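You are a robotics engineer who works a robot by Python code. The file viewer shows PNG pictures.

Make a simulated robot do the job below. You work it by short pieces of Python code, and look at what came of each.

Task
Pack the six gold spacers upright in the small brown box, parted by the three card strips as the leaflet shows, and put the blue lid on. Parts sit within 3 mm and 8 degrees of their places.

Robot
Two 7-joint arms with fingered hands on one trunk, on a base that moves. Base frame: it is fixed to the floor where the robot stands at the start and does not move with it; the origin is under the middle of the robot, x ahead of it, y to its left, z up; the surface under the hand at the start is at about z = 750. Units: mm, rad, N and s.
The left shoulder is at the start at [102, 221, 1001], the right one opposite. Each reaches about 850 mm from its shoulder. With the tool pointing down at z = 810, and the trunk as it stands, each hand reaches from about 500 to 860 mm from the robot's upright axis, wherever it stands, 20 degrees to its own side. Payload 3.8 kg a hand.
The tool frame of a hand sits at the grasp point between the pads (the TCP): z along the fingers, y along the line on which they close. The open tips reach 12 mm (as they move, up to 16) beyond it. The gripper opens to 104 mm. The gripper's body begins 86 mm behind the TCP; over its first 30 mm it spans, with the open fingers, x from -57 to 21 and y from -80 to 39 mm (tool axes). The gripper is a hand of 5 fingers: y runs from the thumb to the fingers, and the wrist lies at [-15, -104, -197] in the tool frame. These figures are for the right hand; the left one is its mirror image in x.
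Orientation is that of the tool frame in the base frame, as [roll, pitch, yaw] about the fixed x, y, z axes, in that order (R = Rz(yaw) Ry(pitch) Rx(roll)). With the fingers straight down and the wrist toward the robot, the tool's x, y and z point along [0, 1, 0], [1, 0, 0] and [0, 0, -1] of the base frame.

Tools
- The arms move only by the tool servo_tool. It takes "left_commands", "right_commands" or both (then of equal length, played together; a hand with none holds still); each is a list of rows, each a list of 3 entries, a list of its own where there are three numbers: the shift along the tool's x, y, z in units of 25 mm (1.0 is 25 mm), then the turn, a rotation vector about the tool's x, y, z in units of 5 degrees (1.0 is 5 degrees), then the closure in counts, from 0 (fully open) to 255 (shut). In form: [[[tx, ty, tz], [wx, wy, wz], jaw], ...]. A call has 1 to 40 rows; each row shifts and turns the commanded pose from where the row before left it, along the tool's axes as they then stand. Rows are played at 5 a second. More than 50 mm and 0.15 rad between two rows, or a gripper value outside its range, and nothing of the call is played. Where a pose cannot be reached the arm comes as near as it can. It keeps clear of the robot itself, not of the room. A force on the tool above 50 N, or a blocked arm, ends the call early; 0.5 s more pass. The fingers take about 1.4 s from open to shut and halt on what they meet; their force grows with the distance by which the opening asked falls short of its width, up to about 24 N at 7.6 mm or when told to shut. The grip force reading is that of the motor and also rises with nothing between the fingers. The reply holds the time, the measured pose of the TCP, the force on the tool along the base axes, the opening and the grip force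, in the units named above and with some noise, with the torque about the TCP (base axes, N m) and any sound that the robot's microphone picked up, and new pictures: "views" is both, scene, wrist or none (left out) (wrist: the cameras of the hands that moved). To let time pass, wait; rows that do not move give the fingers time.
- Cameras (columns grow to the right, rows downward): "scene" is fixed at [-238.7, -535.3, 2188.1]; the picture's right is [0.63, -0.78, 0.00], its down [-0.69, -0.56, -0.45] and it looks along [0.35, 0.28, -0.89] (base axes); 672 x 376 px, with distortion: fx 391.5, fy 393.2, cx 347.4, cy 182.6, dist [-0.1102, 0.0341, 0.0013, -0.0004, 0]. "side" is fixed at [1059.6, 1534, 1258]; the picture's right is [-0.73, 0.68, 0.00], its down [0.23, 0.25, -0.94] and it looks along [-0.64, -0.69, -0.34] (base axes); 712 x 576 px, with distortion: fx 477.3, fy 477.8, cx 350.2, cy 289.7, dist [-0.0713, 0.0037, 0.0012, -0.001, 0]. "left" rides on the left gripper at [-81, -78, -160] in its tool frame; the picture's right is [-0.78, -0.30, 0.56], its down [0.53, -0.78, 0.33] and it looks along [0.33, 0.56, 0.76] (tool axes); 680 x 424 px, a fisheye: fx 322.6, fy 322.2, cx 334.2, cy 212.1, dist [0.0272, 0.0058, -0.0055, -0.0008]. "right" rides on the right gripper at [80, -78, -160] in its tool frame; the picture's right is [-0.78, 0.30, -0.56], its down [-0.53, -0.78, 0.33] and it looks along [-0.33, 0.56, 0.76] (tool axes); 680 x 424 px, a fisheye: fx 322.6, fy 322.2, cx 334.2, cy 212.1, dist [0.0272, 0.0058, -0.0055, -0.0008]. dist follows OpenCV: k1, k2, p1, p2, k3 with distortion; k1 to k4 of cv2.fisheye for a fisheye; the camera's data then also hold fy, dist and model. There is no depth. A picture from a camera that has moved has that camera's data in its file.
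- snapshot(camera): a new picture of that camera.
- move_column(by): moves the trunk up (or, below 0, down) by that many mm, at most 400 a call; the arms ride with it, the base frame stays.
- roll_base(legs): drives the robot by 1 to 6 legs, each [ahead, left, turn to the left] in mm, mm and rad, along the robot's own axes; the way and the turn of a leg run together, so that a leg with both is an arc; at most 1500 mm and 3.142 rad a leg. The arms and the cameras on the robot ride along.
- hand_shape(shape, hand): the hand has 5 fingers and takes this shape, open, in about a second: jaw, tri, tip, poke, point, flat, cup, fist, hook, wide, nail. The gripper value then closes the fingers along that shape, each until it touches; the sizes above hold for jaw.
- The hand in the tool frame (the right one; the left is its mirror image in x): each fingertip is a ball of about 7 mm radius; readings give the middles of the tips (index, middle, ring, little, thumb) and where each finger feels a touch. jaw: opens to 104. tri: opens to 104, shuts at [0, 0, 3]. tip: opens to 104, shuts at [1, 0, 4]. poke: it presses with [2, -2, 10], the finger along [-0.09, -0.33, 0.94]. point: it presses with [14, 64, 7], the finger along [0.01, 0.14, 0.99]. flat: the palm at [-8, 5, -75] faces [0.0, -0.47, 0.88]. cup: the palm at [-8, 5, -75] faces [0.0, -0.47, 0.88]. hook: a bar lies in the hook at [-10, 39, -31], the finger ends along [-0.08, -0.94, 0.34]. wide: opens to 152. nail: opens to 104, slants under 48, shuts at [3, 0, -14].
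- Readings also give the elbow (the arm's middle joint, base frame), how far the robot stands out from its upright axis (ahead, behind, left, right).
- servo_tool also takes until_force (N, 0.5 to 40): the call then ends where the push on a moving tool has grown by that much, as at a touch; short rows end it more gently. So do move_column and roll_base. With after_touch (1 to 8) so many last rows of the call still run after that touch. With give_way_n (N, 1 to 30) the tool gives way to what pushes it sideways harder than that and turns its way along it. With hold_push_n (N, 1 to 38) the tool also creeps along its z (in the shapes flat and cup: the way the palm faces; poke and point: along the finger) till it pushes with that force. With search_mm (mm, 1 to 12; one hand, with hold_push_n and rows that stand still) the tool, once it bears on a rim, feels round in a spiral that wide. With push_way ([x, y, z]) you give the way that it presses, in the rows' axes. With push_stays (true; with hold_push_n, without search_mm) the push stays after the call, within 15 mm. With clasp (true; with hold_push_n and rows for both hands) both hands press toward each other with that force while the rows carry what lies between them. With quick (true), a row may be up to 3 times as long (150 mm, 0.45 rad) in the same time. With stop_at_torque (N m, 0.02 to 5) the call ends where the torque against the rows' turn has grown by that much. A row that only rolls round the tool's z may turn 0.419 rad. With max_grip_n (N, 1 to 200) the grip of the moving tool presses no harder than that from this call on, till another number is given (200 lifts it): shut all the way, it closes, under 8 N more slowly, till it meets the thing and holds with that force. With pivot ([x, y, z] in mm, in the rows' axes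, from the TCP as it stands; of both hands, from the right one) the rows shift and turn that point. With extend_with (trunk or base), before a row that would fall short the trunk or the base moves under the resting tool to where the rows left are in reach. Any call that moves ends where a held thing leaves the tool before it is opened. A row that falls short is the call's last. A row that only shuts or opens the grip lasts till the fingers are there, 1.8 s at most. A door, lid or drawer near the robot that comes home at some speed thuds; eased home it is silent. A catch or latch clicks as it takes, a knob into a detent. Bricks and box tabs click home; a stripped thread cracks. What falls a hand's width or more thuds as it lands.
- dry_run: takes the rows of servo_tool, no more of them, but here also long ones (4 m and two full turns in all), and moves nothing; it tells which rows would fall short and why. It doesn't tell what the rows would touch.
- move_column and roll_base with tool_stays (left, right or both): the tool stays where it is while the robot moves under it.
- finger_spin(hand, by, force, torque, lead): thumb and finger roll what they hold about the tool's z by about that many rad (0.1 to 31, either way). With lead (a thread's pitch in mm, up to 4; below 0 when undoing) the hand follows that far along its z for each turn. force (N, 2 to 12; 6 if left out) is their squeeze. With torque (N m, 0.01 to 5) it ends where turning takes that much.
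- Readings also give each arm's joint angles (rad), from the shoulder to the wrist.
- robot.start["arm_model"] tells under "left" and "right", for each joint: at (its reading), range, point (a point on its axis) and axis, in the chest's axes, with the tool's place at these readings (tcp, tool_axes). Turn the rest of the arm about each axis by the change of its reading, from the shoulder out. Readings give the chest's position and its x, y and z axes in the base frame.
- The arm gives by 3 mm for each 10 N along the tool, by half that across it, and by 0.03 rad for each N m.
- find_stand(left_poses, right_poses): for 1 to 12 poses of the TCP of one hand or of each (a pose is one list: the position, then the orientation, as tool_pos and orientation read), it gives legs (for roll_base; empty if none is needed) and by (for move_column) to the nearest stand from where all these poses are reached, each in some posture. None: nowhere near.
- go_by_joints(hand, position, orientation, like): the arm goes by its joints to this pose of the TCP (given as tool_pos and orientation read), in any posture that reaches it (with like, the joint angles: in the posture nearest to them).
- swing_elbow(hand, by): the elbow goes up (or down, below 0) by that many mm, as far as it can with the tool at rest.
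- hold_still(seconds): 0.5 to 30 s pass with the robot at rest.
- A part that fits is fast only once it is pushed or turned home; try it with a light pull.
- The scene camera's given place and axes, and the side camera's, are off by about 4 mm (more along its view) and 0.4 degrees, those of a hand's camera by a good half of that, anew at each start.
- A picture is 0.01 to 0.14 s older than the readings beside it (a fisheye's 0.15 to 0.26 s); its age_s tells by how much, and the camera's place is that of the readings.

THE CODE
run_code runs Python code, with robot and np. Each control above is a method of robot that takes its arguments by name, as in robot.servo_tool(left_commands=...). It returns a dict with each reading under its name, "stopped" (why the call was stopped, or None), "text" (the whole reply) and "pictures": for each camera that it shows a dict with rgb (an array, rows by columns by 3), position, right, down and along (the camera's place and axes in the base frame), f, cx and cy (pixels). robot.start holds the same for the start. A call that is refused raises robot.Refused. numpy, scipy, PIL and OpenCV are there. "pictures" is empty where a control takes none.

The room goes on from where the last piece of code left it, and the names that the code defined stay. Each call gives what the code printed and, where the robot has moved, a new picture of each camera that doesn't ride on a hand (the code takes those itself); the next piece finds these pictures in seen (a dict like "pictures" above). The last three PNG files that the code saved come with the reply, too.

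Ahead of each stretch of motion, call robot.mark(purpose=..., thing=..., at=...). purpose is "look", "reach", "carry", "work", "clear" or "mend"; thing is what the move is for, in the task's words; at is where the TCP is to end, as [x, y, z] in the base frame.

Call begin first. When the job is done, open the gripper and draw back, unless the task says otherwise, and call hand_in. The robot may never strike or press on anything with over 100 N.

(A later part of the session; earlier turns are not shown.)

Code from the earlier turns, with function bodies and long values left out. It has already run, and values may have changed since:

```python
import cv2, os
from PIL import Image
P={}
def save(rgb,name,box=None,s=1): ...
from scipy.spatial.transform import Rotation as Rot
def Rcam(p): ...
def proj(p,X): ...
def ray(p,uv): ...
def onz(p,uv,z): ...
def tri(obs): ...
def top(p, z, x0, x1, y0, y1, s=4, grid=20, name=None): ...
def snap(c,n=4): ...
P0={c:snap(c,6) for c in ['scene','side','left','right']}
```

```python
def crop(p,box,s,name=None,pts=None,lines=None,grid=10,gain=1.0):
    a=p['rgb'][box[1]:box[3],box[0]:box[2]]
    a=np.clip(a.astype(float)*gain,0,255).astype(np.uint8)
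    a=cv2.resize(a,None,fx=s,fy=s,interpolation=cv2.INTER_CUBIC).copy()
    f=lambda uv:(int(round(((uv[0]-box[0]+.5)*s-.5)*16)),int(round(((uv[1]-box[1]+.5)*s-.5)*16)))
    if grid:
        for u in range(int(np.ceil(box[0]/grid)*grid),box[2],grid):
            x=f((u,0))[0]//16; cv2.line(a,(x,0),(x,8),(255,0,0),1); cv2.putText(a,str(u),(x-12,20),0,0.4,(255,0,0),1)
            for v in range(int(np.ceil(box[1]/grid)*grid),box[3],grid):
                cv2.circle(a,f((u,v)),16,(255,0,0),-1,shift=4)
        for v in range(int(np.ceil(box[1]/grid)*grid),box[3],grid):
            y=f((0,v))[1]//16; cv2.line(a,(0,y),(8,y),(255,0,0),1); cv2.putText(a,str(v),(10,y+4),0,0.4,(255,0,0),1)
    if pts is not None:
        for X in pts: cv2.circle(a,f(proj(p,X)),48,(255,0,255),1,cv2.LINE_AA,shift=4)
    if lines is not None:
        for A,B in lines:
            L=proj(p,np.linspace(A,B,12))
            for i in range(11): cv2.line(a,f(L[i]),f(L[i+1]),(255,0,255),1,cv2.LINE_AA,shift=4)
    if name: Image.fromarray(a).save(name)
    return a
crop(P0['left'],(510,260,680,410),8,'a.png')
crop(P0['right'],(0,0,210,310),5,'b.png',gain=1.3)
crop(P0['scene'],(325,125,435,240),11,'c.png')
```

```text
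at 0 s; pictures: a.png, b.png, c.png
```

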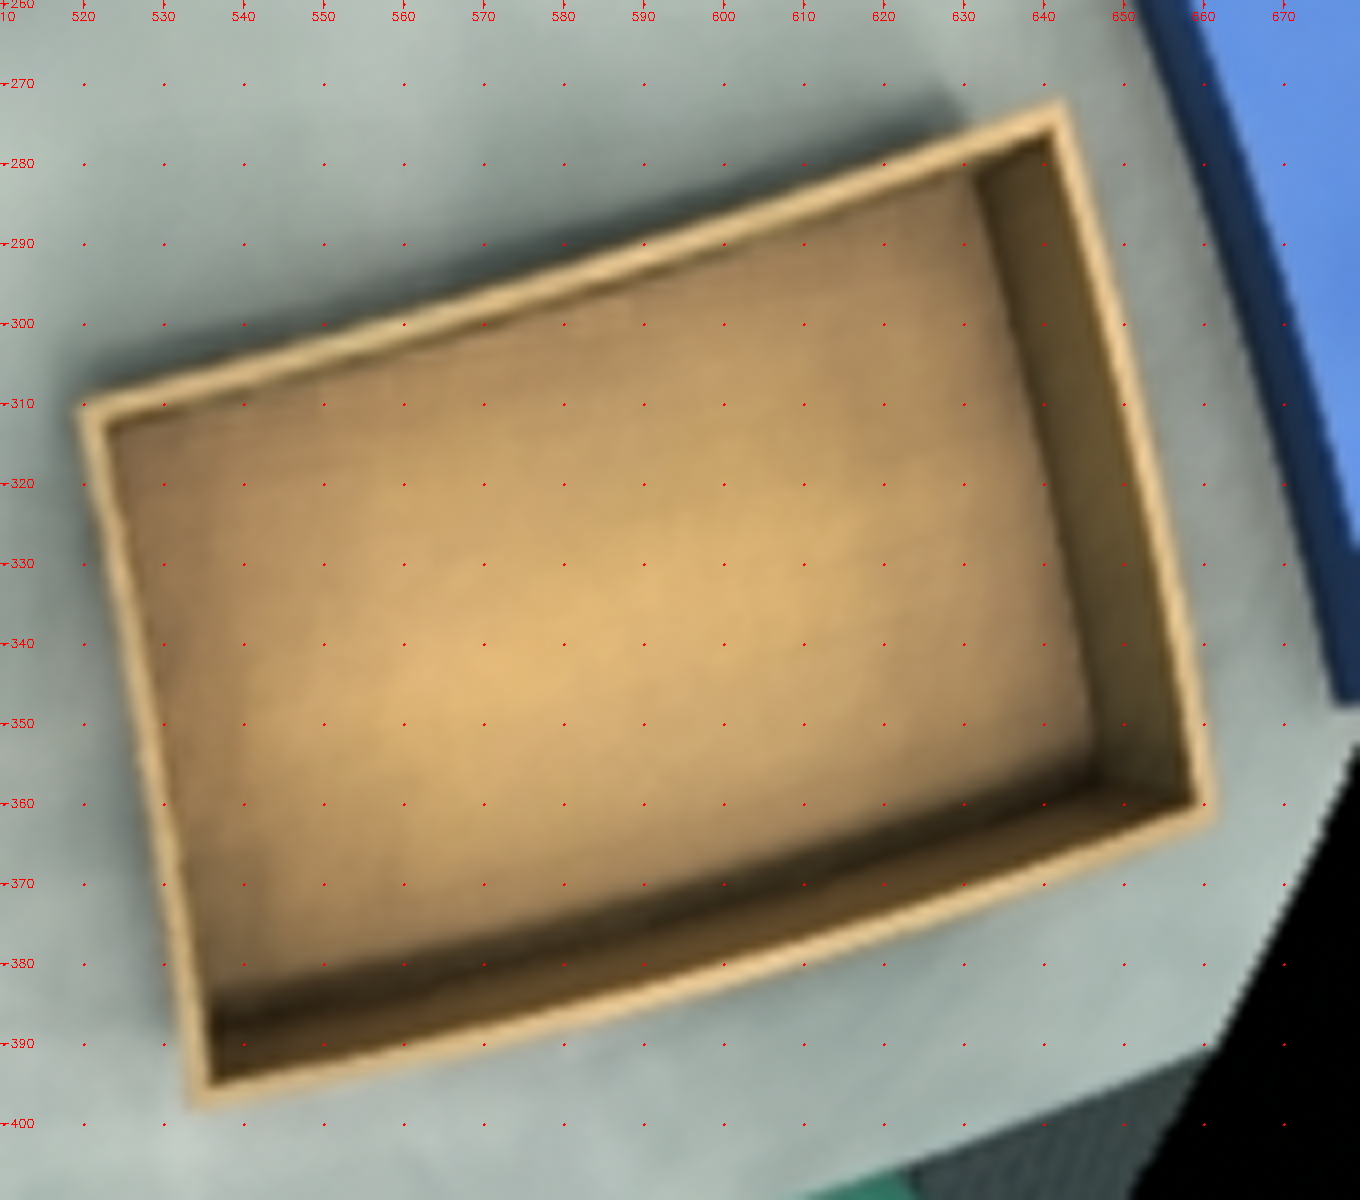

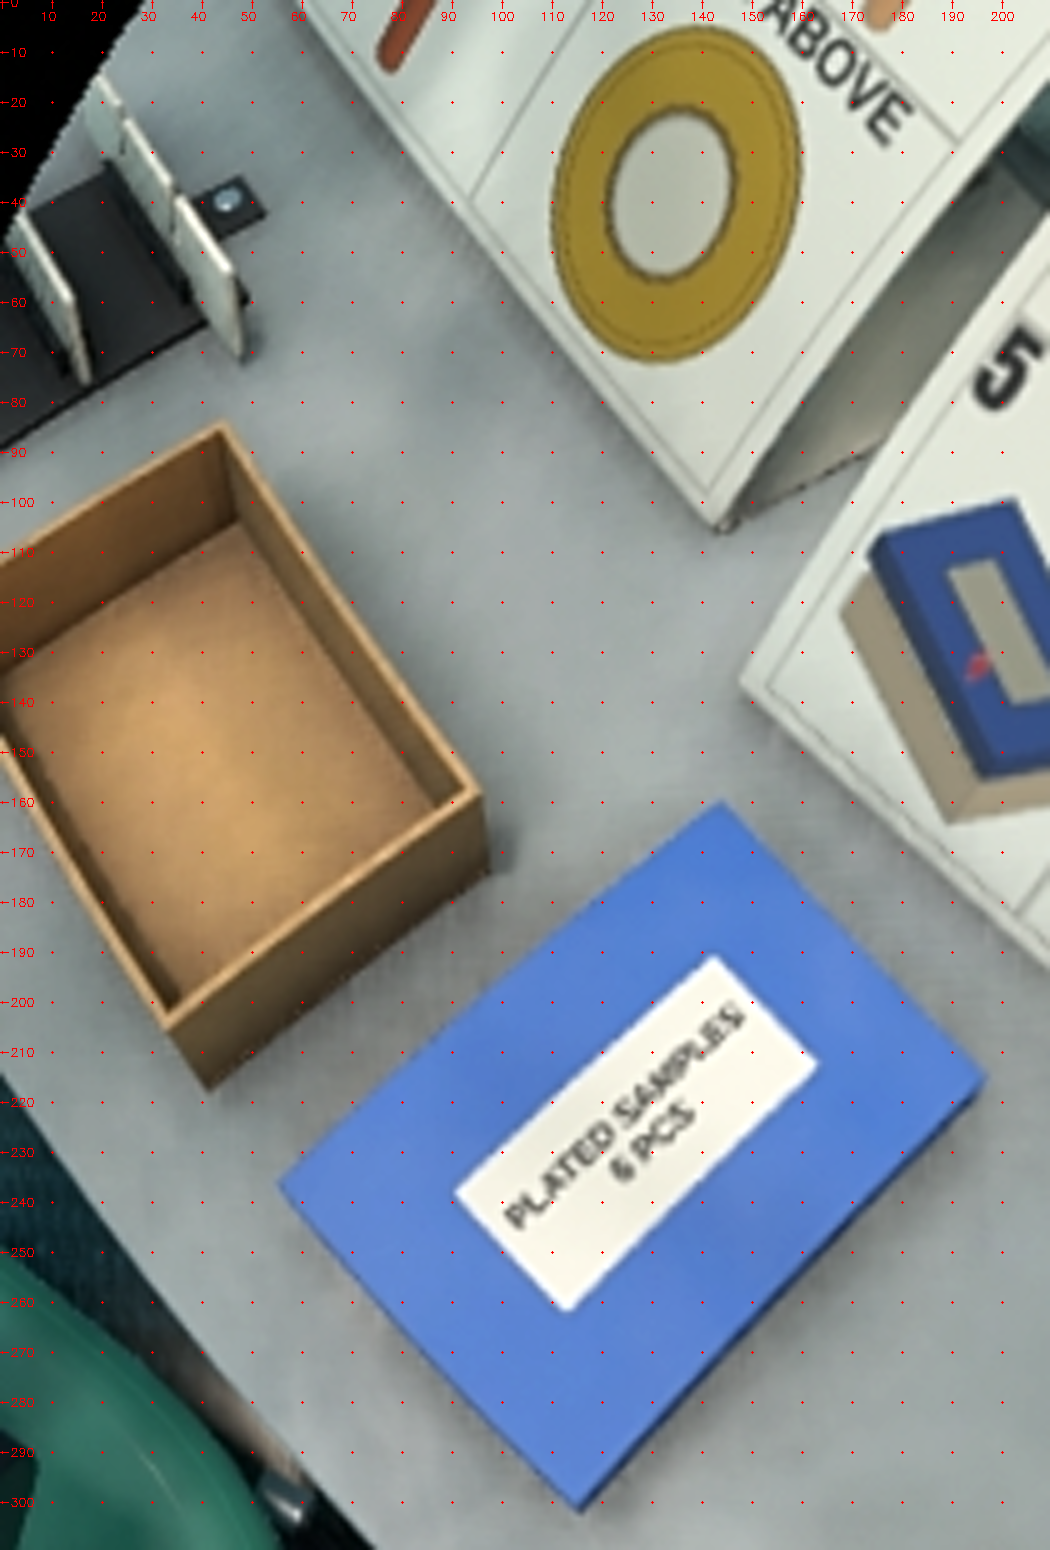

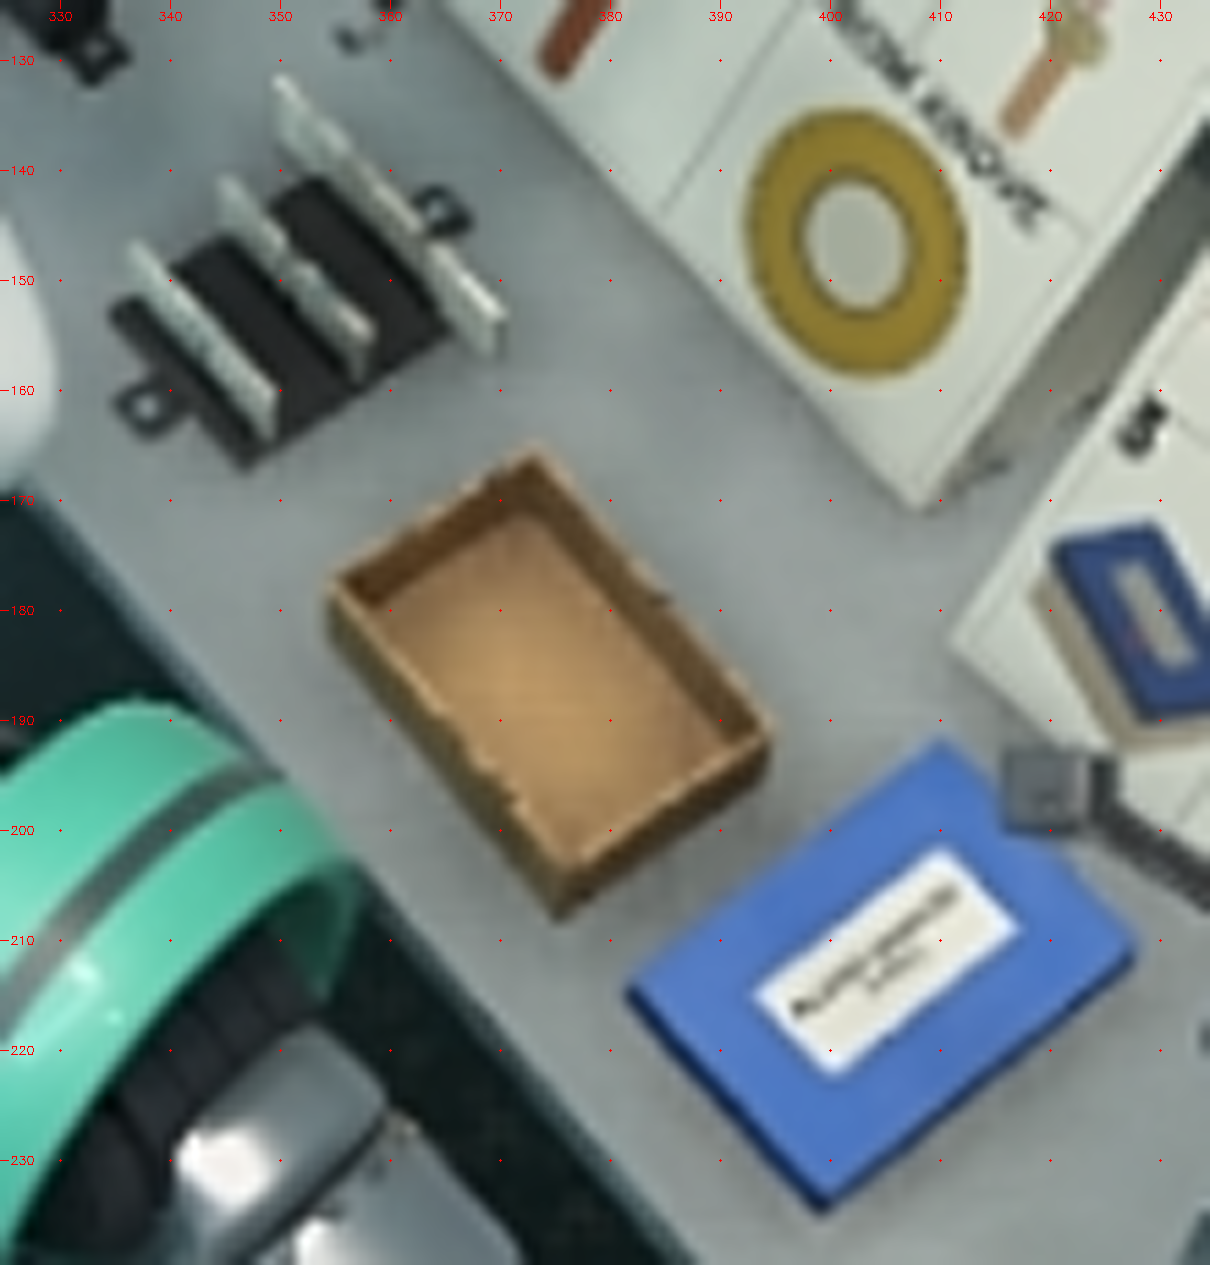

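```python
from scipy.optimize import least_squares
def adj(p,d):
    # d: 3 shifts (camera axes, mm) + 3 rot (camera axes, rad)
    q=dict(p); R=Rcam(p); q['position']=np.array(p['position'])+d[:3]@R
    R2=Rot.from_rotvec(d[3:]).as_matrix().T@R
    q['right'],q['down'],q['along']=R2; return q
def rect(cx,cy,a,L,W,z):
    u=np.array([np.cos(a),np.sin(a),0]); v=np.array([-np.sin(a),np.cos(a),0]); c=np.array([cx,cy,z])
    return [c+u*W/2+v*L/2,c+u*W/2-v*L/2,c-u*W/2-v*L/2,c-u*W/2+v*L/2]
OBS={'left':dict(A=(519.1,309.9),B=(642.4,271.8),C=(661.8,361.8),D=(533.3,398.3),Cf=(647.1,356.8),L1=(643.8,220.3),S1=(420.2,296.1),S2=(437.4,404.3),
   l0=(365.2,324.2),l1=(469.3,299.7),m0=(385.8,356.3),m1=(457.7,343.3),n0=(390.6,391.8),n1=(463.3,382.3),l1b=(473.3,302.2),m1b=(463.3,342.8),n1b=(468.6,379.8)),
 'right':dict(A=(44.2,84.2),B=(96.4,157.4),C=(32.8,205.6),Bb=(97.4,174),Cb=(41.4,218),Af=(47.2,103.6),L1=(144,159.2),L2=(197.2,215),L3=(115.2,300.6),L4=(55,236.4),S1=(45.4,39.6),l1=(46,53.6),l1b=(47.6,70.8),m1=(13.2,59.2),m1b=(16.8,76)),
 'scene':dict(A=(373.4,164.7),B=(395,191.2),C=(375.9,204.5),D=(354.1,177.5),Cb=(375.5,208.4),L1=(410.2,191.4),L2=(428.2,210.2),L3=(399.3,233.4),L4=(381.5,213.6),S1=(364.3,143.8),S2=(337.9,161.6),
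   l0=(350.2,131.6),l1=(370.3,153.5),m0=(345.3,140.7),m1=(358.2,155),n0=(336.8,146.6),n1=(349.5,161.1)),
 'side':dict(A=(155.8,253.7),D=(183.6,250.4),C=(177.7,242.1),B=(152.1,244.7),Ab=(157.1,265.2),Db=(184.6,261.8),S2=(190.6,270.6))}
names=['bx','by','ba','bL','bW','bz','zt','lx','ly','la','lL','lW','lz','S1x','S1y','S2x','S2y','Sz','sa','sz','sb','Ll','Ls','x0','y0','x1','y1','x2','y2']
x0=np.array([380,-180,-.28,143,97,797,750,370,-340,-.22+1.571,150,104,770,520,-20,380,15,753,-.25,790,753,135,90,500,-10,455,0,410,10.])
def model(x):
    g=dict(zip(names,x)); M={}
    for k,X in zip('ABCD',rect(g['bx'],g['by'],g['ba'],g['bL'],g['bW'],g['bz'])): M[k]=X
    for k,X in zip('ABCD',rect(g['bx'],g['by'],g['ba'],g['bL'],g['bW'],g['zt'])): M[k+'b']=X
    for k,X in zip('ABCD',rect(g['bx'],g['by'],g['ba'],g['bL']-5.5,g['bW']-5.5,g['zt']+2.7)): M[k+'f']=X
    r=rect(g['lx'],g['ly'],g['la']-np.pi/2,g['lW'],g['lL'],g['lz'])
    for k,X in zip(['L1','L2','L3','L4'],r): M[k]=X
    M['S1']=np.array([g['S1x'],g['S1y'],g['Sz']]);M['S2']=np.array([g['S2x'],g['S2y'],g['Sz']])
    v=np.array([-np.sin(g['sa']),np.cos(g['sa']),0])
    for k,i,L in [('l',0,g['Ll']),('m',1,g['Ls']),('n',2,g['Ls'])]:
        c=np.array([g['x%d'%i],g['y%d'%i],g['sz']]); M[k+'0']=c+v*L/2; M[k+'1']=c-v*L/2; M[k+'1b']=c-v*L/2+[0,0,g['sb']-g['sz']]
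    return M
cams=['left','right','scene','side']
sig={'left':[1.5,1.5,1.5,.003,.003,.003],'right':[1.5,1.5,1.5,.003,.003,.003],'scene':[3,3,5,.005,.005,.005],'side':[3,3,5,.005,.005,.005]}
def res(x):
    M=model(x[:len(names)]); r=[]
    for i,c in enumerate(cams):
        d=x[len(names)+6*i:][:6]; q=adj(P0[c],d*sig[c]); r+=list(d)
        for k,uv in OBS[c].items(): r+=list((proj(q,M[k])-uv)/0.4)
    r.append((x[6]-750)/3)
    return np.array(r)
s=least_squares(res,np.r_[x0,np.zeros(24)],loss='soft_l1')
cov=np.linalg.inv(s.jac.T@s.jac)
for n,v,e in zip(names,s.x,np.sqrt(np.diag(cov))): print(n,round(v,3),'+-',round(e,3))
D0={c:s.x[len(names)+6*i:][:6]*sig[c] for i,c in enumerate(cams)}
print(D0, np.sqrt(np.mean(s.fun**2)))
G0=dict(zip(names,s.x))
```

```text
bx 377.442 +- 1.509
by -185.615 +- 1.621
ba -0.277 +- 0.003
bL 143.803 +- 0.798
bW 96.3 +- 0.597
bz 797.958 +- 2.276
zt 754.111 +- 2.451
lx 363.932 +- 1.559
ly -347.1 +- 1.762
la 1.349 +- 0.004
lL 151.321 +- 0.999
lW 104.541 +- 0.825
lz 776.992 +- 2.453
S1x 524.923 +- 2.002
S1y -23.773 +- 2.075
S2x 384.018 +- 1.684
S2y 11.136 +- 2.173
Sz 755.558 +- 2.697
sa -0.244 +- 0.005
sz 795.912 +- 2.632
sb 760.252 +- 2.869
Ll 136.343 +- 1.171
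Ls 89.469 +- 0.832
x0 498.252 +- 1.848
y0 -19.106 +- 2.056
x1 454.044 +- 1.709
y1 -7.967 +- 2.101
x2 410.298 +- 1.644
y2 3.268 +- 2.133
{'left': array([ 1.45439002e-01, -8.20745725e-01,  2.05218026e-01,  3.56735385e-04,
        2.34261437e-04, -2.30638992e-03]), 'right': array([-1.79543533e+00,  3.14598972e-01,  1.93532763e-01, -2.93693008e-03,
        1.28089037e-03, -1.81261385e-03]), 'scene': array([ 1.03891203e+00, -4.83069574e-02, -6.10094430e+00,  5.68602108e-04,
        3.14868688e-03,  2.97780603e-03]), 'side': array([ 7.25026594e-01, -1.54208012e-03,  1.18823278e+00,  7.58711051e-04,
        3.80169291e-03, -2.26544180e-03])} 0.7637921099127776
at 0 s; pictures: none, as the robot has not moved
```

```python
crop(P0['scene'],(495,230,560,298),16,'a.png',grid=5)
crop(P0['right'],(380,320,460,380),14,'b.png',grid=5,gain=1.3)
crop(P0['scene'],(455,165,545,260),12,'c.png',grid=0)
AM=robot.start['arm_model']
def fk_chest(h,q):
    m=AM[h]; R=np.eye(3); t=np.zeros(3); pts=[];axs=[]
    for i in range(7):
        a=np.array(m['axis'][i]); a=a/np.linalg.norm(a); p=np.array(m['point'][i])
        pts.append(R@p+t); axs.append(R@a)
        Ri=Rot.from_rotvec(a*(q[i]-m['at'][i])).as_matrix()
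        t=t+R@(p-Ri@p); R=R@Ri
    return R@np.array(m['tcp'])+t, R@np.array(m['tool_axes']).T, np.array(pts), np.array(axs)
st=robot.start
Cp=np.array(st['chest position']); Cax=np.array(st['chest axes'])
for h in ['left','right']:
    p,R,pts,_=fk_chest(h,st[h+'_joint angles'])
    print(h,Cp+Cax.T@p, Cax.T@R, (Cp+pts@Cax).round())
```

```text
left [ 494.31234104  -51.37710767 1008.35571745] [[-1.25112613e-03  9.99961464e-01 -2.23718532e-04]
 [ 9.99999102e-01  1.20796359e-03  7.65737728e-04]
 [ 7.06595346e-04 -2.22801853e-04 -9.99961866e-01]] [[ 102.  153.  999.]
 [ 102.  222.  999.]
 [ 188.  238. 1009.]
 [ 390.  252. 1047.]
 [ 410.  160. 1102.]
 [ 390.  -37. 1206.]
 [ 423.  -37. 1162.]]
right [ 341.42333879 -496.5629833  1018.51676754] [[-1.19105576e-03  1.00002537e+00 -1.40368285e-03]
 [ 9.99999164e-01  1.15942153e-03  5.80492820e-04]
 [ 5.87529248e-04 -1.40298384e-03 -1.00002591e+00]] [[ 102. -152.  999.]
 [ 102. -221.  999.]
 [  92. -302.  970.]
 [  82. -504.  926.]
 [ 133. -527. 1019.]
 [ 237. -512. 1216.]
 [ 270. -512. 1172.]]
at 0 s; pictures: a.png, b.png, c.png
```

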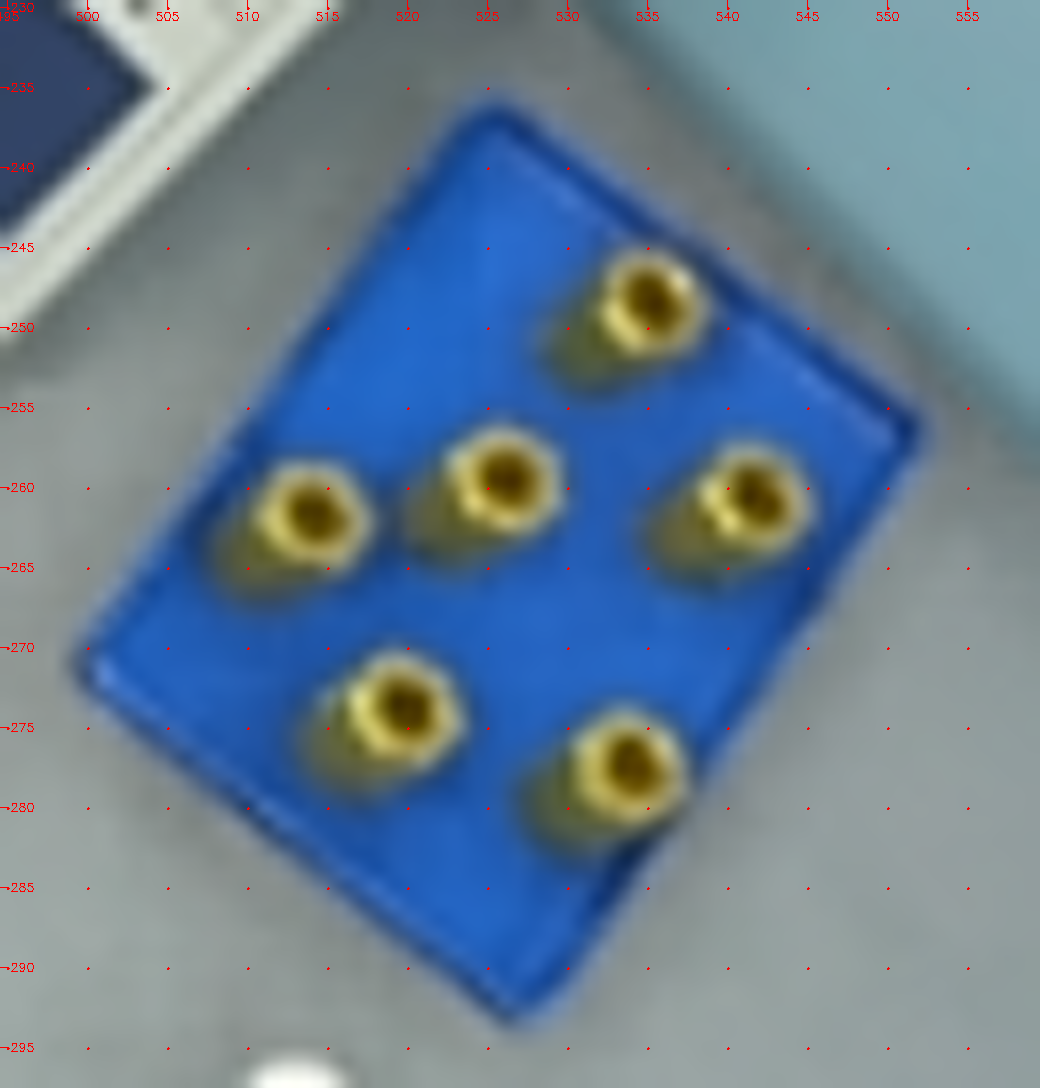

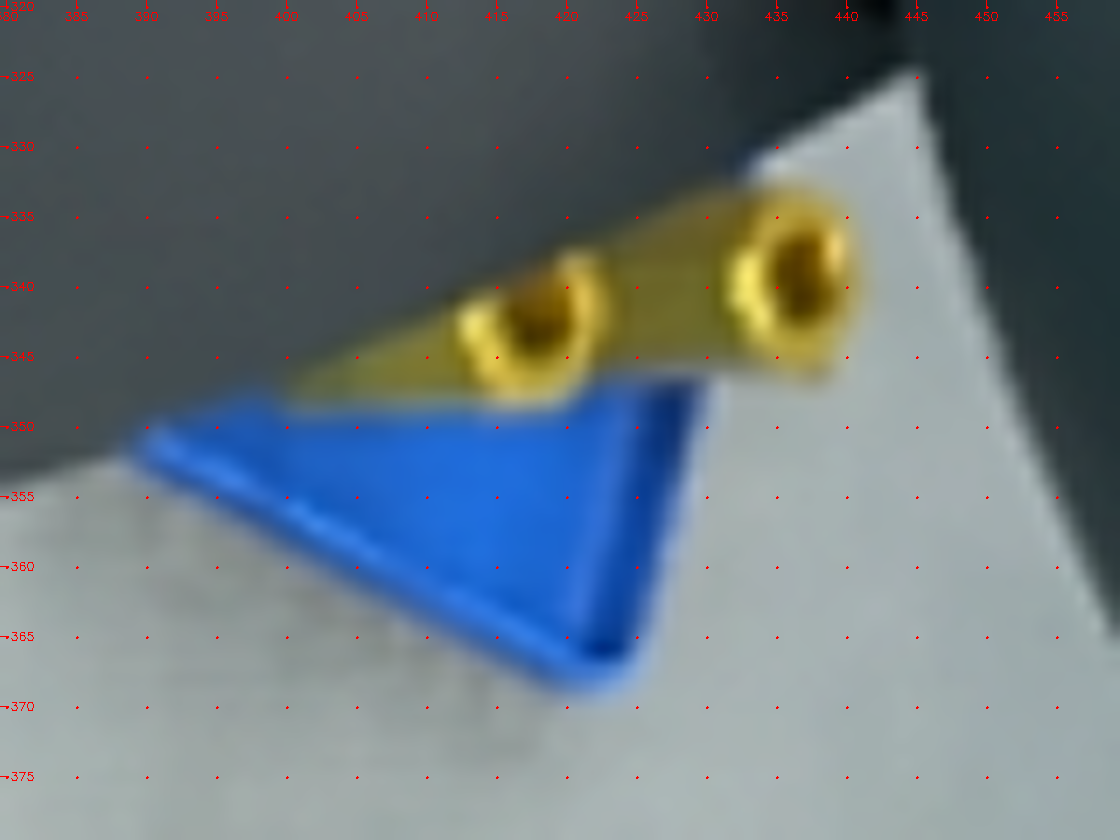

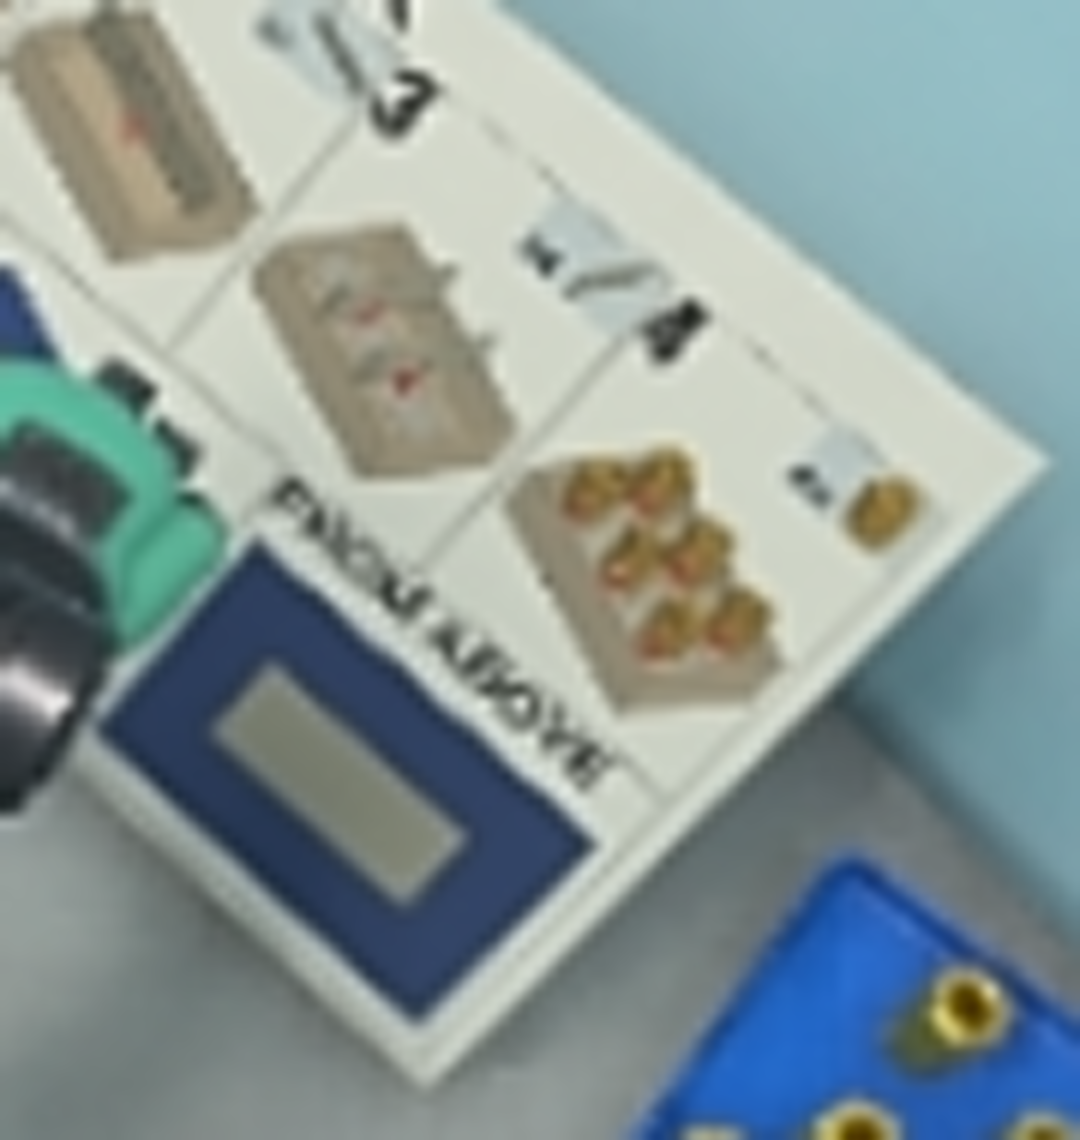

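```python
Q0={c:adj(P0[c],D0[c]) for c in cams}
spx=[(535.3,248.5),(526.1,259.5),(541.6,260.6),(514.1,261.8),(519.8,273.9),(533.9,277.4)]
print(tri([(Q0['scene'],spx[5]),(Q0['right'],(436.5,339.5))]))
print(tri([(Q0['scene'],spx[4]),(Q0['right'],(417.5,342.2))]))
SP=np.array([onz(Q0['scene'],u,795) for u in spx]); print(SP.round(1))
print('dia',np.linalg.norm(onz(Q0['right'],(436.5,332.8),795)-onz(Q0['right'],(437,346.2),795)))
# table back edge / corner
for uv in [(593.5,296),(524.5,224),(328,33)]: print('table back',onz(Q0['scene'],uv,752).round())
# leaflet corners
print('leaf TL',tri([(Q0['scene'],(449,126.5)),(Q0['left'],(551,-5))]))
print('leaf TR',tri([(Q0['scene'],(542.2,203)),(Q0['right'],(510,195))]))
print('leaf BL',tri([(Q0['scene'],(411,182.7)),(Q0['right'],(147.5,136))]))
print('leaf BR',onz(Q0['scene'],(490.3,255.5),755))
print('wand top',tri([(Q0['scene'],(479.3,268.3)),(Q0['right'],(380,389.5)),(Q0['side'],(135.5,204.3))]))
print('white',tri([(Q0['scene'],(513.2,299.6)),(Q0['right'],(412,397)),(Q0['side'],(121.8,221.3))]))
crop(P0['side'],(0,0,300,576),2.5,'a.png',grid=50)
crop(P0['scene'],(420,140,672,376),5,'b.png',grid=20)
```

```text
(array([ 440.33698403, -873.07065032,  791.41878914]), [array([-0.4,  0.5]), array([ 0.6, -1. ])])
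(array([ 418.85971895, -823.89619347,  791.77840869]), [array([-0.4,  0.5]), array([ 0.7, -1.1])])
[[ 543.9 -825.9  795. ]
 [ 483.3 -817.1  795. ]
 [ 516.5 -867.1  795. ]
 [ 447.  -784.5  795. ]
 [ 419.8 -823.6  795. ]
 [ 441.  -872.5  795. ]]
dia 24.90373773838094
table back [  541. -1103.   752.]
table back [ 633. -752.  752.]
table back [953. 543. 752.]
leaf TL (array([ 640.7011002 , -313.79683353,  983.50025705]), [array([-2.1,  5.3]), array([-17.4, -15.7])])
leaf TR (array([ 578.73942524, -728.30866963, 1014.83373699]), [array([-0.1,  0.6]), array([ 0.1, -1.4])])
leaf BL (array([ 494.92436733, -288.24043042,  754.38757802]), [array([-0.3,  0.2]), array([ 0.7, -0.6])])
leaf BR [ 430.86904829 -705.11234572  755.        ]
wand top (array([ 304.16392516, -680.15381317,  889.51484302]), [array([-0.5, -0. ]), array([1.8, 0.1]), array([-0. ,  0.2])])
white (array([ 323.60340818, -848.09793973,  788.54432479]), [array([-0.7, -0.1]), array([1.8, 0.2]), array([-0.1,  0.4])])
at 0 s; pictures: a.png, b.png
```

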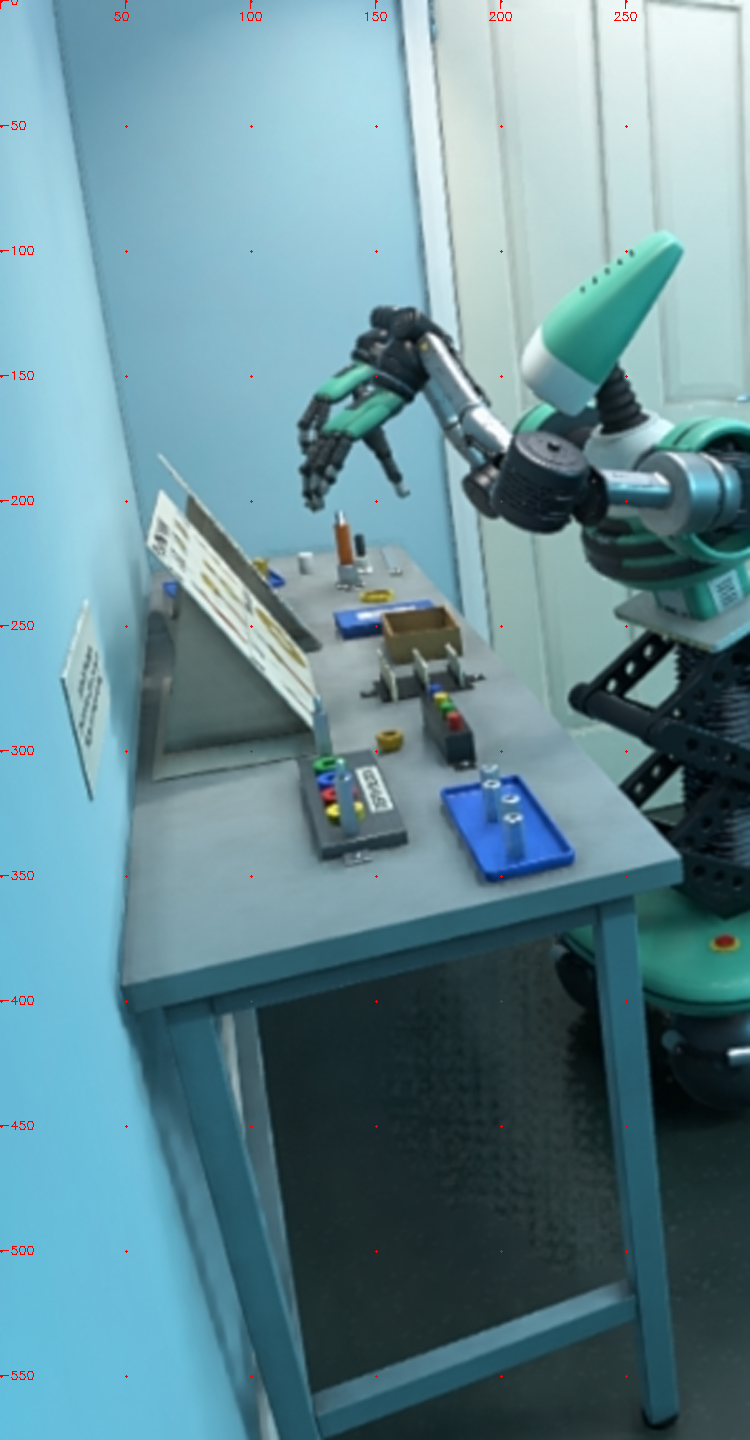

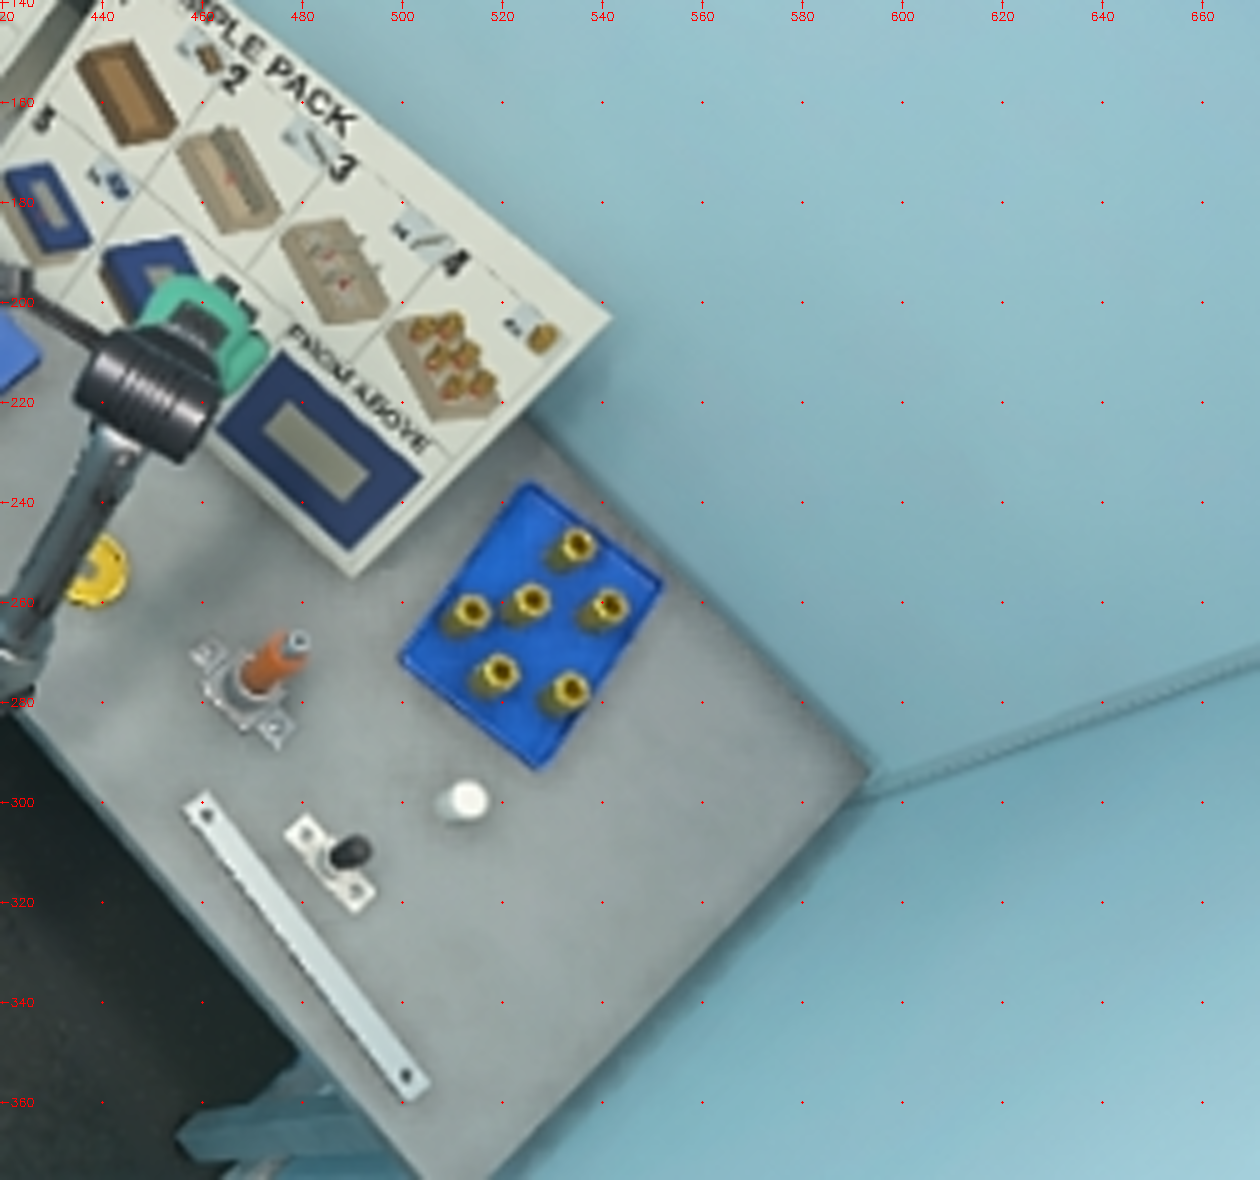

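```python
def Rdown(yaw): return Rot.from_euler('xyz',[np.pi,0,yaw]).as_matrix()
def chest_at(stand,dz=0):
    x,y,a=stand; Rz=Rot.from_euler('z',a).as_matrix()
    return np.array([x,y,dz])+Rz@(Cp-[2,0,0]), Cax@Rz.T
def ik(h,pos,R,chest,q0=None,iters=60):
    cp,cax=chest; pt=cax@(np.array(pos)-cp); Rt=cax@R
    rng=np.array(AM[h]['range']); mid=rng.mean(1); half=(rng[:,1]-rng[:,0])/2
    q=np.array(q0 if q0 is not None else AM[h]['at'],float)
    for it in range(iters):
        p,Rc,pts,axs=fk_chest(h,q)
        e=np.r_[(pt-p)/300,Rot.from_matrix(Rt@Rc.T).as_rotvec()]
        J=np.r_[np.cross(axs,p-pts).T/300,axs.T]
        Jp=J.T@np.linalg.inv(J@J.T+1e-3*np.eye(6))
        u=(q-mid)/half
        g=-u**5*0.6
        dq=Jp@e+((np.eye(7)-Jp@J)@g if it<iters-10 else 0)
        n=np.abs(dq).max()
        if n>0.4: dq*=0.4/n
        q=np.clip(q+dq,rng[:,0],rng[:,1])
    p,Rc,pts,axs=fk_chest(h,q)
    err=np.linalg.norm(pt-p)+300*np.linalg.norm(Rot.from_matrix(Rt@Rc.T).as_rotvec())
    marg=np.minimum(q-rng[:,0],rng[:,1]-q)
    return q,err,marg,cp+pts[3]@cax
yb=1.571-.277
poses={'left':[((498,-19,790),1.327),((410,3,790),1.327),((410,3,860),1.327),((377,-186,785),yb),((377,-186,860),yb),((371,-208,785),yb-1.571),((383,-163,850),yb-1.571)],
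'right':[((544,-826,785),1.5),((420,-824,860),1.5),((441,-872,785),1.5),((410,-146,785),yb+.785),((345,-225,785),yb+.785),((345,-225,860),yb+.785),((364,-347,765),2.92),((364,-347,840),2.92),((377,-186,850),yb)]}
qn={'left':[1.2,0.5,-1.0,1.2,1.0,-1.5,0.5],'right':[1.2,0.5,1.0,1.2,-1.0,-1.5,-0.5]}
import time
t0=time.time()
for stand in [(-100,-350,-.25),(-150,-350,-.25),(-200,-300,-.25),(-200,-350,-.25),(-150,-300,-.25),(-150,-400,-.1),(-150,-250,-.4),(-230,-300,-.25)]:
    ch=chest_at(stand); out=[]
    for h in poses:
        for pos,yaw in poses[h]:
            best=None
            for q0 in [qn[h],AM[h]['at']]:
                q,err,m,el=ik(h,pos,Rdown(yaw),ch,q0)
                sc=m.min() if err<2 else -err/100
                if best is None or sc>best[0]: best=(sc,m.argmin())
            out.append('%.2f(%d)'%best)
        out.append('|')
    print(stand,' '.join(out))
print(time.time()-t0)
```

```text
(-100, -350, -0.25) 0.54(3) 0.29(3) 0.31(3) -0.56(3) -0.35(3) 0.43(3) 0.52(3) | 0.64(5) 0.64(5) 0.63(5) 0.03(1) 0.35(1) 0.35(1) 0.73(3) 0.73(3) -0.52(1) |
(-150, -350, -0.25) 0.74(3) 0.45(3) 0.47(3) 0.11(3) 0.13(3) 0.61(5) 0.45(5) | 0.61(1) 0.60(5) 0.58(5) -0.47(1) 0.32(1) 0.32(1) 0.65(1) 0.65(1) -0.93(1) |
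(-200, -300, -0.25) 0.87(3) 0.54(3) 0.55(3) 0.30(3) 0.31(3) 0.58(5) 0.45(5) | -0.59(3) 0.42(5) 0.58(1) 0.02(1) 0.43(1) 0.42(1) 0.65(1) 0.65(1) 0.00(1) |
(-200, -350, -0.25) 0.96(3) 0.63(3) 0.65(3) 0.29(3) 0.31(3) 0.54(5) 0.40(5) | -0.31(3) 0.53(5) 0.61(5) -1.64(1) 0.27(1) 0.26(1) 0.54(1) 0.53(1) -1.65(1) |
(-150, -300, -0.25) 0.65(3) 0.35(3) 0.37(3) 0.11(3) 0.13(3) 0.62(3) 0.50(5) | 0.30(3) 0.41(1) 0.49(5) 0.14(1) 0.49(1) 0.48(1) 0.78(1) 0.73(5) 0.08(1) |
(-150, -400, -0.1) 0.92(3) 0.62(3) 0.64(3) 0.23(3) 0.25(3) 0.52(5) 0.38(5) | 0.59(5) 0.60(1) 0.55(5) -0.09(1) 0.35(1) 0.35(1) 0.75(1) 0.74(1) -0.80(1) |
(-150, -250, -0.4) 0.52(3) 0.22(3) 0.24(3) 0.03(3) 0.05(3) 0.52(3) 0.57(3) | -0.70(3) 0.49(5) 0.44(3) 0.09(1) 0.44(1) 0.44(1) 0.66(1) 0.65(1) 0.05(1) |
(-230, -300, -0.25) 0.97(5) 0.65(3) 0.67(3) 0.41(3) 0.43(3) 0.54(5) 0.41(5) | -0.96(1) 0.50(5) -0.02(3) -0.85(1) 0.38(1) 0.37(1) 0.56(1) 0.56(1) -0.61(1) |
12.10692811012268
at 0 s; pictures: none, as the robot has not moved
```

```python
def evalstand(stand,dz,poses=poses):
    ch=chest_at(stand,dz); out=[]
    for h in poses:
        for pos,yaw in poses[h]:
            best=None
            for q0 in [qn[h]]:
                q,err,m,el=ik(h,pos,Rdown(yaw),ch,q0,45)
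                sc=m.min() if err<2 else -err/100
                if best is None or sc>best[0]: best=(sc,m.argmin())
            out.append('%.2f(%d)'%best)
        out.append('|')
    print(stand,dz,' '.join(out))
for dz in [100,200]:
  for stand in [(-100,-350,-.25),(-150,-350,-.25),(-150,-300,-.25),(-100,-300,-.25),(-100,-300,-.1),(-150,-330,-.1),(-100,-300,0),(-120,-250,-.1),(-150,-330,0.05)]:
    evalstand(stand,dz)
mk=lambda L:[list(map(float,p))+[np.pi,0,y] for p,y in L]
try:
    print(robot.find_stand(left_poses=mk(poses['left']),right_poses=mk(poses['right'])))
except Exception as e: print(e)
```

```text
(-100, -350, -0.25) 100 0.61(3) 0.36(3) 0.30(3) 0.03(3) -0.48(3) 0.50(3) 0.53(3) | 0.66(1) 0.59(5) 0.64(5) 0.02(1) 0.35(1) 0.35(1) 0.69(1) 0.73(1) -0.55(1) |
(-150, -350, -0.25) 100 0.80(3) 0.52(3) 0.46(3) 0.19(3) 0.12(3) 0.71(3) 0.59(5) | 0.50(1) 0.56(5) 0.69(5) -0.73(1) 0.31(1) 0.32(1) 0.60(1) 0.64(1) -0.98(1) |
(-150, -300, -0.25) 100 0.72(3) 0.42(3) 0.36(3) 0.20(3) 0.12(3) 0.69(3) 0.62(5) | -0.12(3) 0.50(5) 0.60(1) 0.12(1) 0.46(1) 0.47(1) 0.71(1) 0.75(1) 0.08(1) |
(-100, -300, -0.25) 100 0.52(3) 0.26(3) 0.20(3) 0.03(3) -0.41(3) 0.49(3) 0.49(3) | 0.57(1) 0.50(5) 0.59(5) 0.20(1) 0.49(1) 0.51(1) 0.76(3) 0.69(3) 0.12(1) |
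(-100, -300, -0.1) 100 0.61(3) 0.32(3) 0.26(3) 0.14(3) 0.06(3) 0.61(3) 0.61(3) | 0.59(1) 0.23(5) 0.47(5) 0.39(1) 0.51(5) 0.47(3) 0.61(3) 0.53(3) 0.02(5) |
(-150, -330, -0.1) 100 0.86(3) 0.54(3) 0.49(3) 0.30(3) 0.23(3) 0.68(5) 0.57(5) | 0.57(1) 0.38(5) 0.57(5) 0.24(1) 0.54(1) 0.57(1) 0.81(5) 0.77(3) 0.18(1) |
(-100, -300, 0) 100 0.69(3) 0.38(3) 0.32(3) 0.22(3) 0.15(3) 0.71(3) 0.62(5) | 0.57(1) 0.24(1) 0.43(5) 0.51(1) 0.44(3) 0.38(3) 0.52(3) 0.44(3) -0.03(5) |
(-120, -250, -0.1) 100 0.65(3) 0.33(3) 0.27(3) 0.25(3) 0.18(3) 0.72(3) 0.66(5) | 0.58(3) 0.37(1) 0.58(5) 0.52(1) 0.48(3) 0.41(3) 0.67(3) 0.59(3) 0.03(5) |
(-150, -330, 0.05) 100 0.99(3) 0.64(3) 0.58(3) 0.42(3) 0.36(3) 0.64(5) 0.54(5) | 0.59(1) 0.30(1) 0.50(5) 0.45(1) 0.55(5) 0.51(5) 0.69(3) 0.61(3) 0.14(5) |
(-100, -350, -0.25) 200 0.77(3) 0.54(3) 0.41(3) 0.24(3) 0.07(3) 0.68(3) 0.63(3) | 0.57(1) 0.72(5) 0.72(1) -0.28(1) 0.34(1) 0.34(1) 0.62(1) 0.68(1) -0.59(1) |
(-150, -350, -0.25) 200 0.97(3) 0.69(3) 0.56(3) 0.38(3) 0.23(3) 0.81(5) 0.70(5) | -0.26(1) 0.74(5) 0.63(1) -1.55(1) 0.28(1) 0.31(1) 0.52(1) 0.59(1) -1.22(1) |
(-150, -300, -0.25) 200 0.89(3) 0.60(3) 0.46(3) 0.39(3) 0.23(3) 0.84(5) 0.73(5) | -0.52(3) 0.72(5) 0.57(1) 0.05(1) 0.42(1) 0.45(1) 0.62(1) 0.69(1) 0.06(1) |
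(-100, -300, -0.25) 200 0.69(3) 0.44(3) 0.31(3) 0.24(3) 0.08(3) 0.67(3) 0.60(3) | 0.43(3) 0.68(5) 0.63(1) 0.17(1) 0.46(1) 0.48(1) 0.71(1) 0.79(1) 0.11(1) |
(-100, -300, -0.1) 200 0.78(3) 0.50(3) 0.37(3) 0.34(3) 0.18(3) 0.79(3) 0.71(3) | 0.59(1) 0.59(5) 0.62(1) 0.35(1) 0.57(1) 0.56(5) 0.81(3) 0.65(3) 0.23(5) |
(-150, -330, -0.1) 200 1.03(3) 0.71(3) 0.58(3) 0.48(3) 0.33(3) 0.76(5) 0.66(5) | 0.37(3) 0.65(5) 0.61(1) 0.18(1) 0.49(1) 0.52(1) 0.72(1) 0.81(1) 0.16(1) |
(-100, -300, 0) 200 0.86(3) 0.56(3) 0.42(3) 0.41(3) 0.26(3) 0.81(5) 0.72(5) | 0.62(1) 0.49(5) 0.63(1) 0.46(1) 0.62(3) 0.48(3) 0.71(3) 0.56(3) 0.21(5) |
(-120, -250, -0.1) 200 0.82(3) 0.51(3) 0.37(3) 0.44(3) 0.29(3) 0.84(5) 0.75(5) | -0.19(3) 0.54(5) 0.71(1) 0.47(1) 0.65(1) 0.51(3) 0.83(5) 0.70(3) 0.26(5) |
(-150, -330, 0.05) 200 1.17(3) 0.81(3) 0.68(3) 0.60(3) 0.46(3) 0.71(5) 0.62(5) | 0.65(1) 0.53(5) 0.62(1) 0.39(1) 0.60(1) 0.59(5) 0.86(1) 0.73(3) 0.27(5) |
{'stopped': None, 'text': 'legs: [[-75.0, -300.0, 0.0]]\nby: 0.0', 'legs': [[-75.0, -300.0, 0.0]], 'by': 0.0, 'pictures': {}}
at 0 s; pictures: scene, side
```

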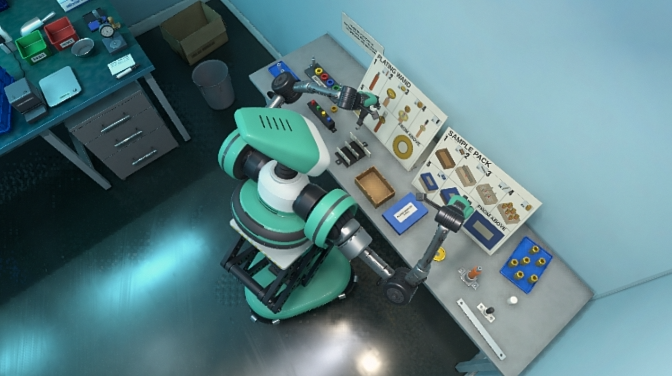

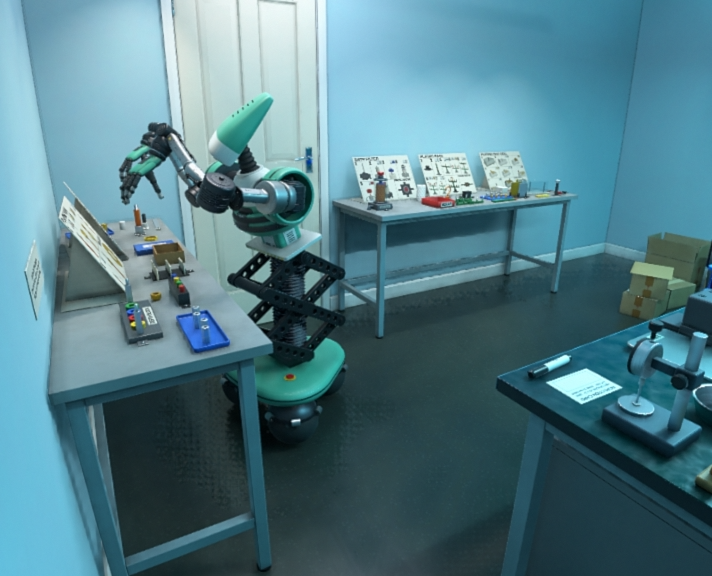

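```python
crop(P0['side'],(150,100,450,350),4,'a.png',grid=20)
for uv in [(340,308),(400,296),(470,282),(605,256)]: print(onz(Q0['side'],uv,0).round())
for uv in [(593.5,296),(522,375)]: print('table end',onz(Q0['scene'],uv,752).round())
# door handle: intersect with wall plane
n=np.array([np.sin(.244),np.cos(.244),0]); p0=np.array([541,-1115,0])
for uv in [(308,158),(322,300),(175,100),(322,100)]:
    d=ray(Q0['side'],uv); o=Q0['side']['position']; print((o+d*((p0-o)@n)/(d@n)).round())
for dz in [0,120]:
  for stand in [(-140,-300,0),(-150,-310,0.0)]:
    evalstand(stand,dz)
```

```text
[-1006.  -753.     0.]
[-1492.  -624.     0.]
[-2153.  -447.     0.]
[-3838.    27.     0.]
table end [  541. -1103.   752.]
table end [  133. -1010.   752.]
[-781. -786. 1024.]
[-856. -767.   95.]
[ -62. -965. 1349.]
[-878. -762. 1356.]
(-140, -300, 0) 0 0.80(3) 0.46(3) 0.48(3) 0.28(3) 0.30(3) 0.60(5) 0.48(5) | 0.55(1) 0.26(1) 0.45(1) 0.52(1) 0.49(3) 0.51(3) 0.58(3) 0.58(3) 0.30(5) |
(-150, -310, 0.0) 0 0.86(3) 0.51(3) 0.53(3) 0.31(3) 0.33(3) 0.58(5) 0.46(5) | 0.55(1) 0.24(1) 0.43(1) 0.48(1) 0.55(3) 0.56(3) 0.63(3) 0.63(3) 0.34(5) |
(-140, -300, 0) 120 0.89(3) 0.55(3) 0.48(3) 0.39(3) 0.30(3) 0.70(5) 0.60(5) | 0.62(1) 0.34(5) 0.56(5) 0.47(1) 0.58(5) 0.50(5) 0.71(3) 0.61(3) 0.09(5) |
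(-150, -310, 0.0) 120 0.95(3) 0.60(3) 0.53(3) 0.42(3) 0.33(3) 0.68(5) 0.59(5) | 0.62(1) 0.33(5) 0.57(5) 0.44(1) 0.60(5) 0.53(5) 0.76(3) 0.66(3) 0.16(5) |
at 0 s; pictures: a.png
```

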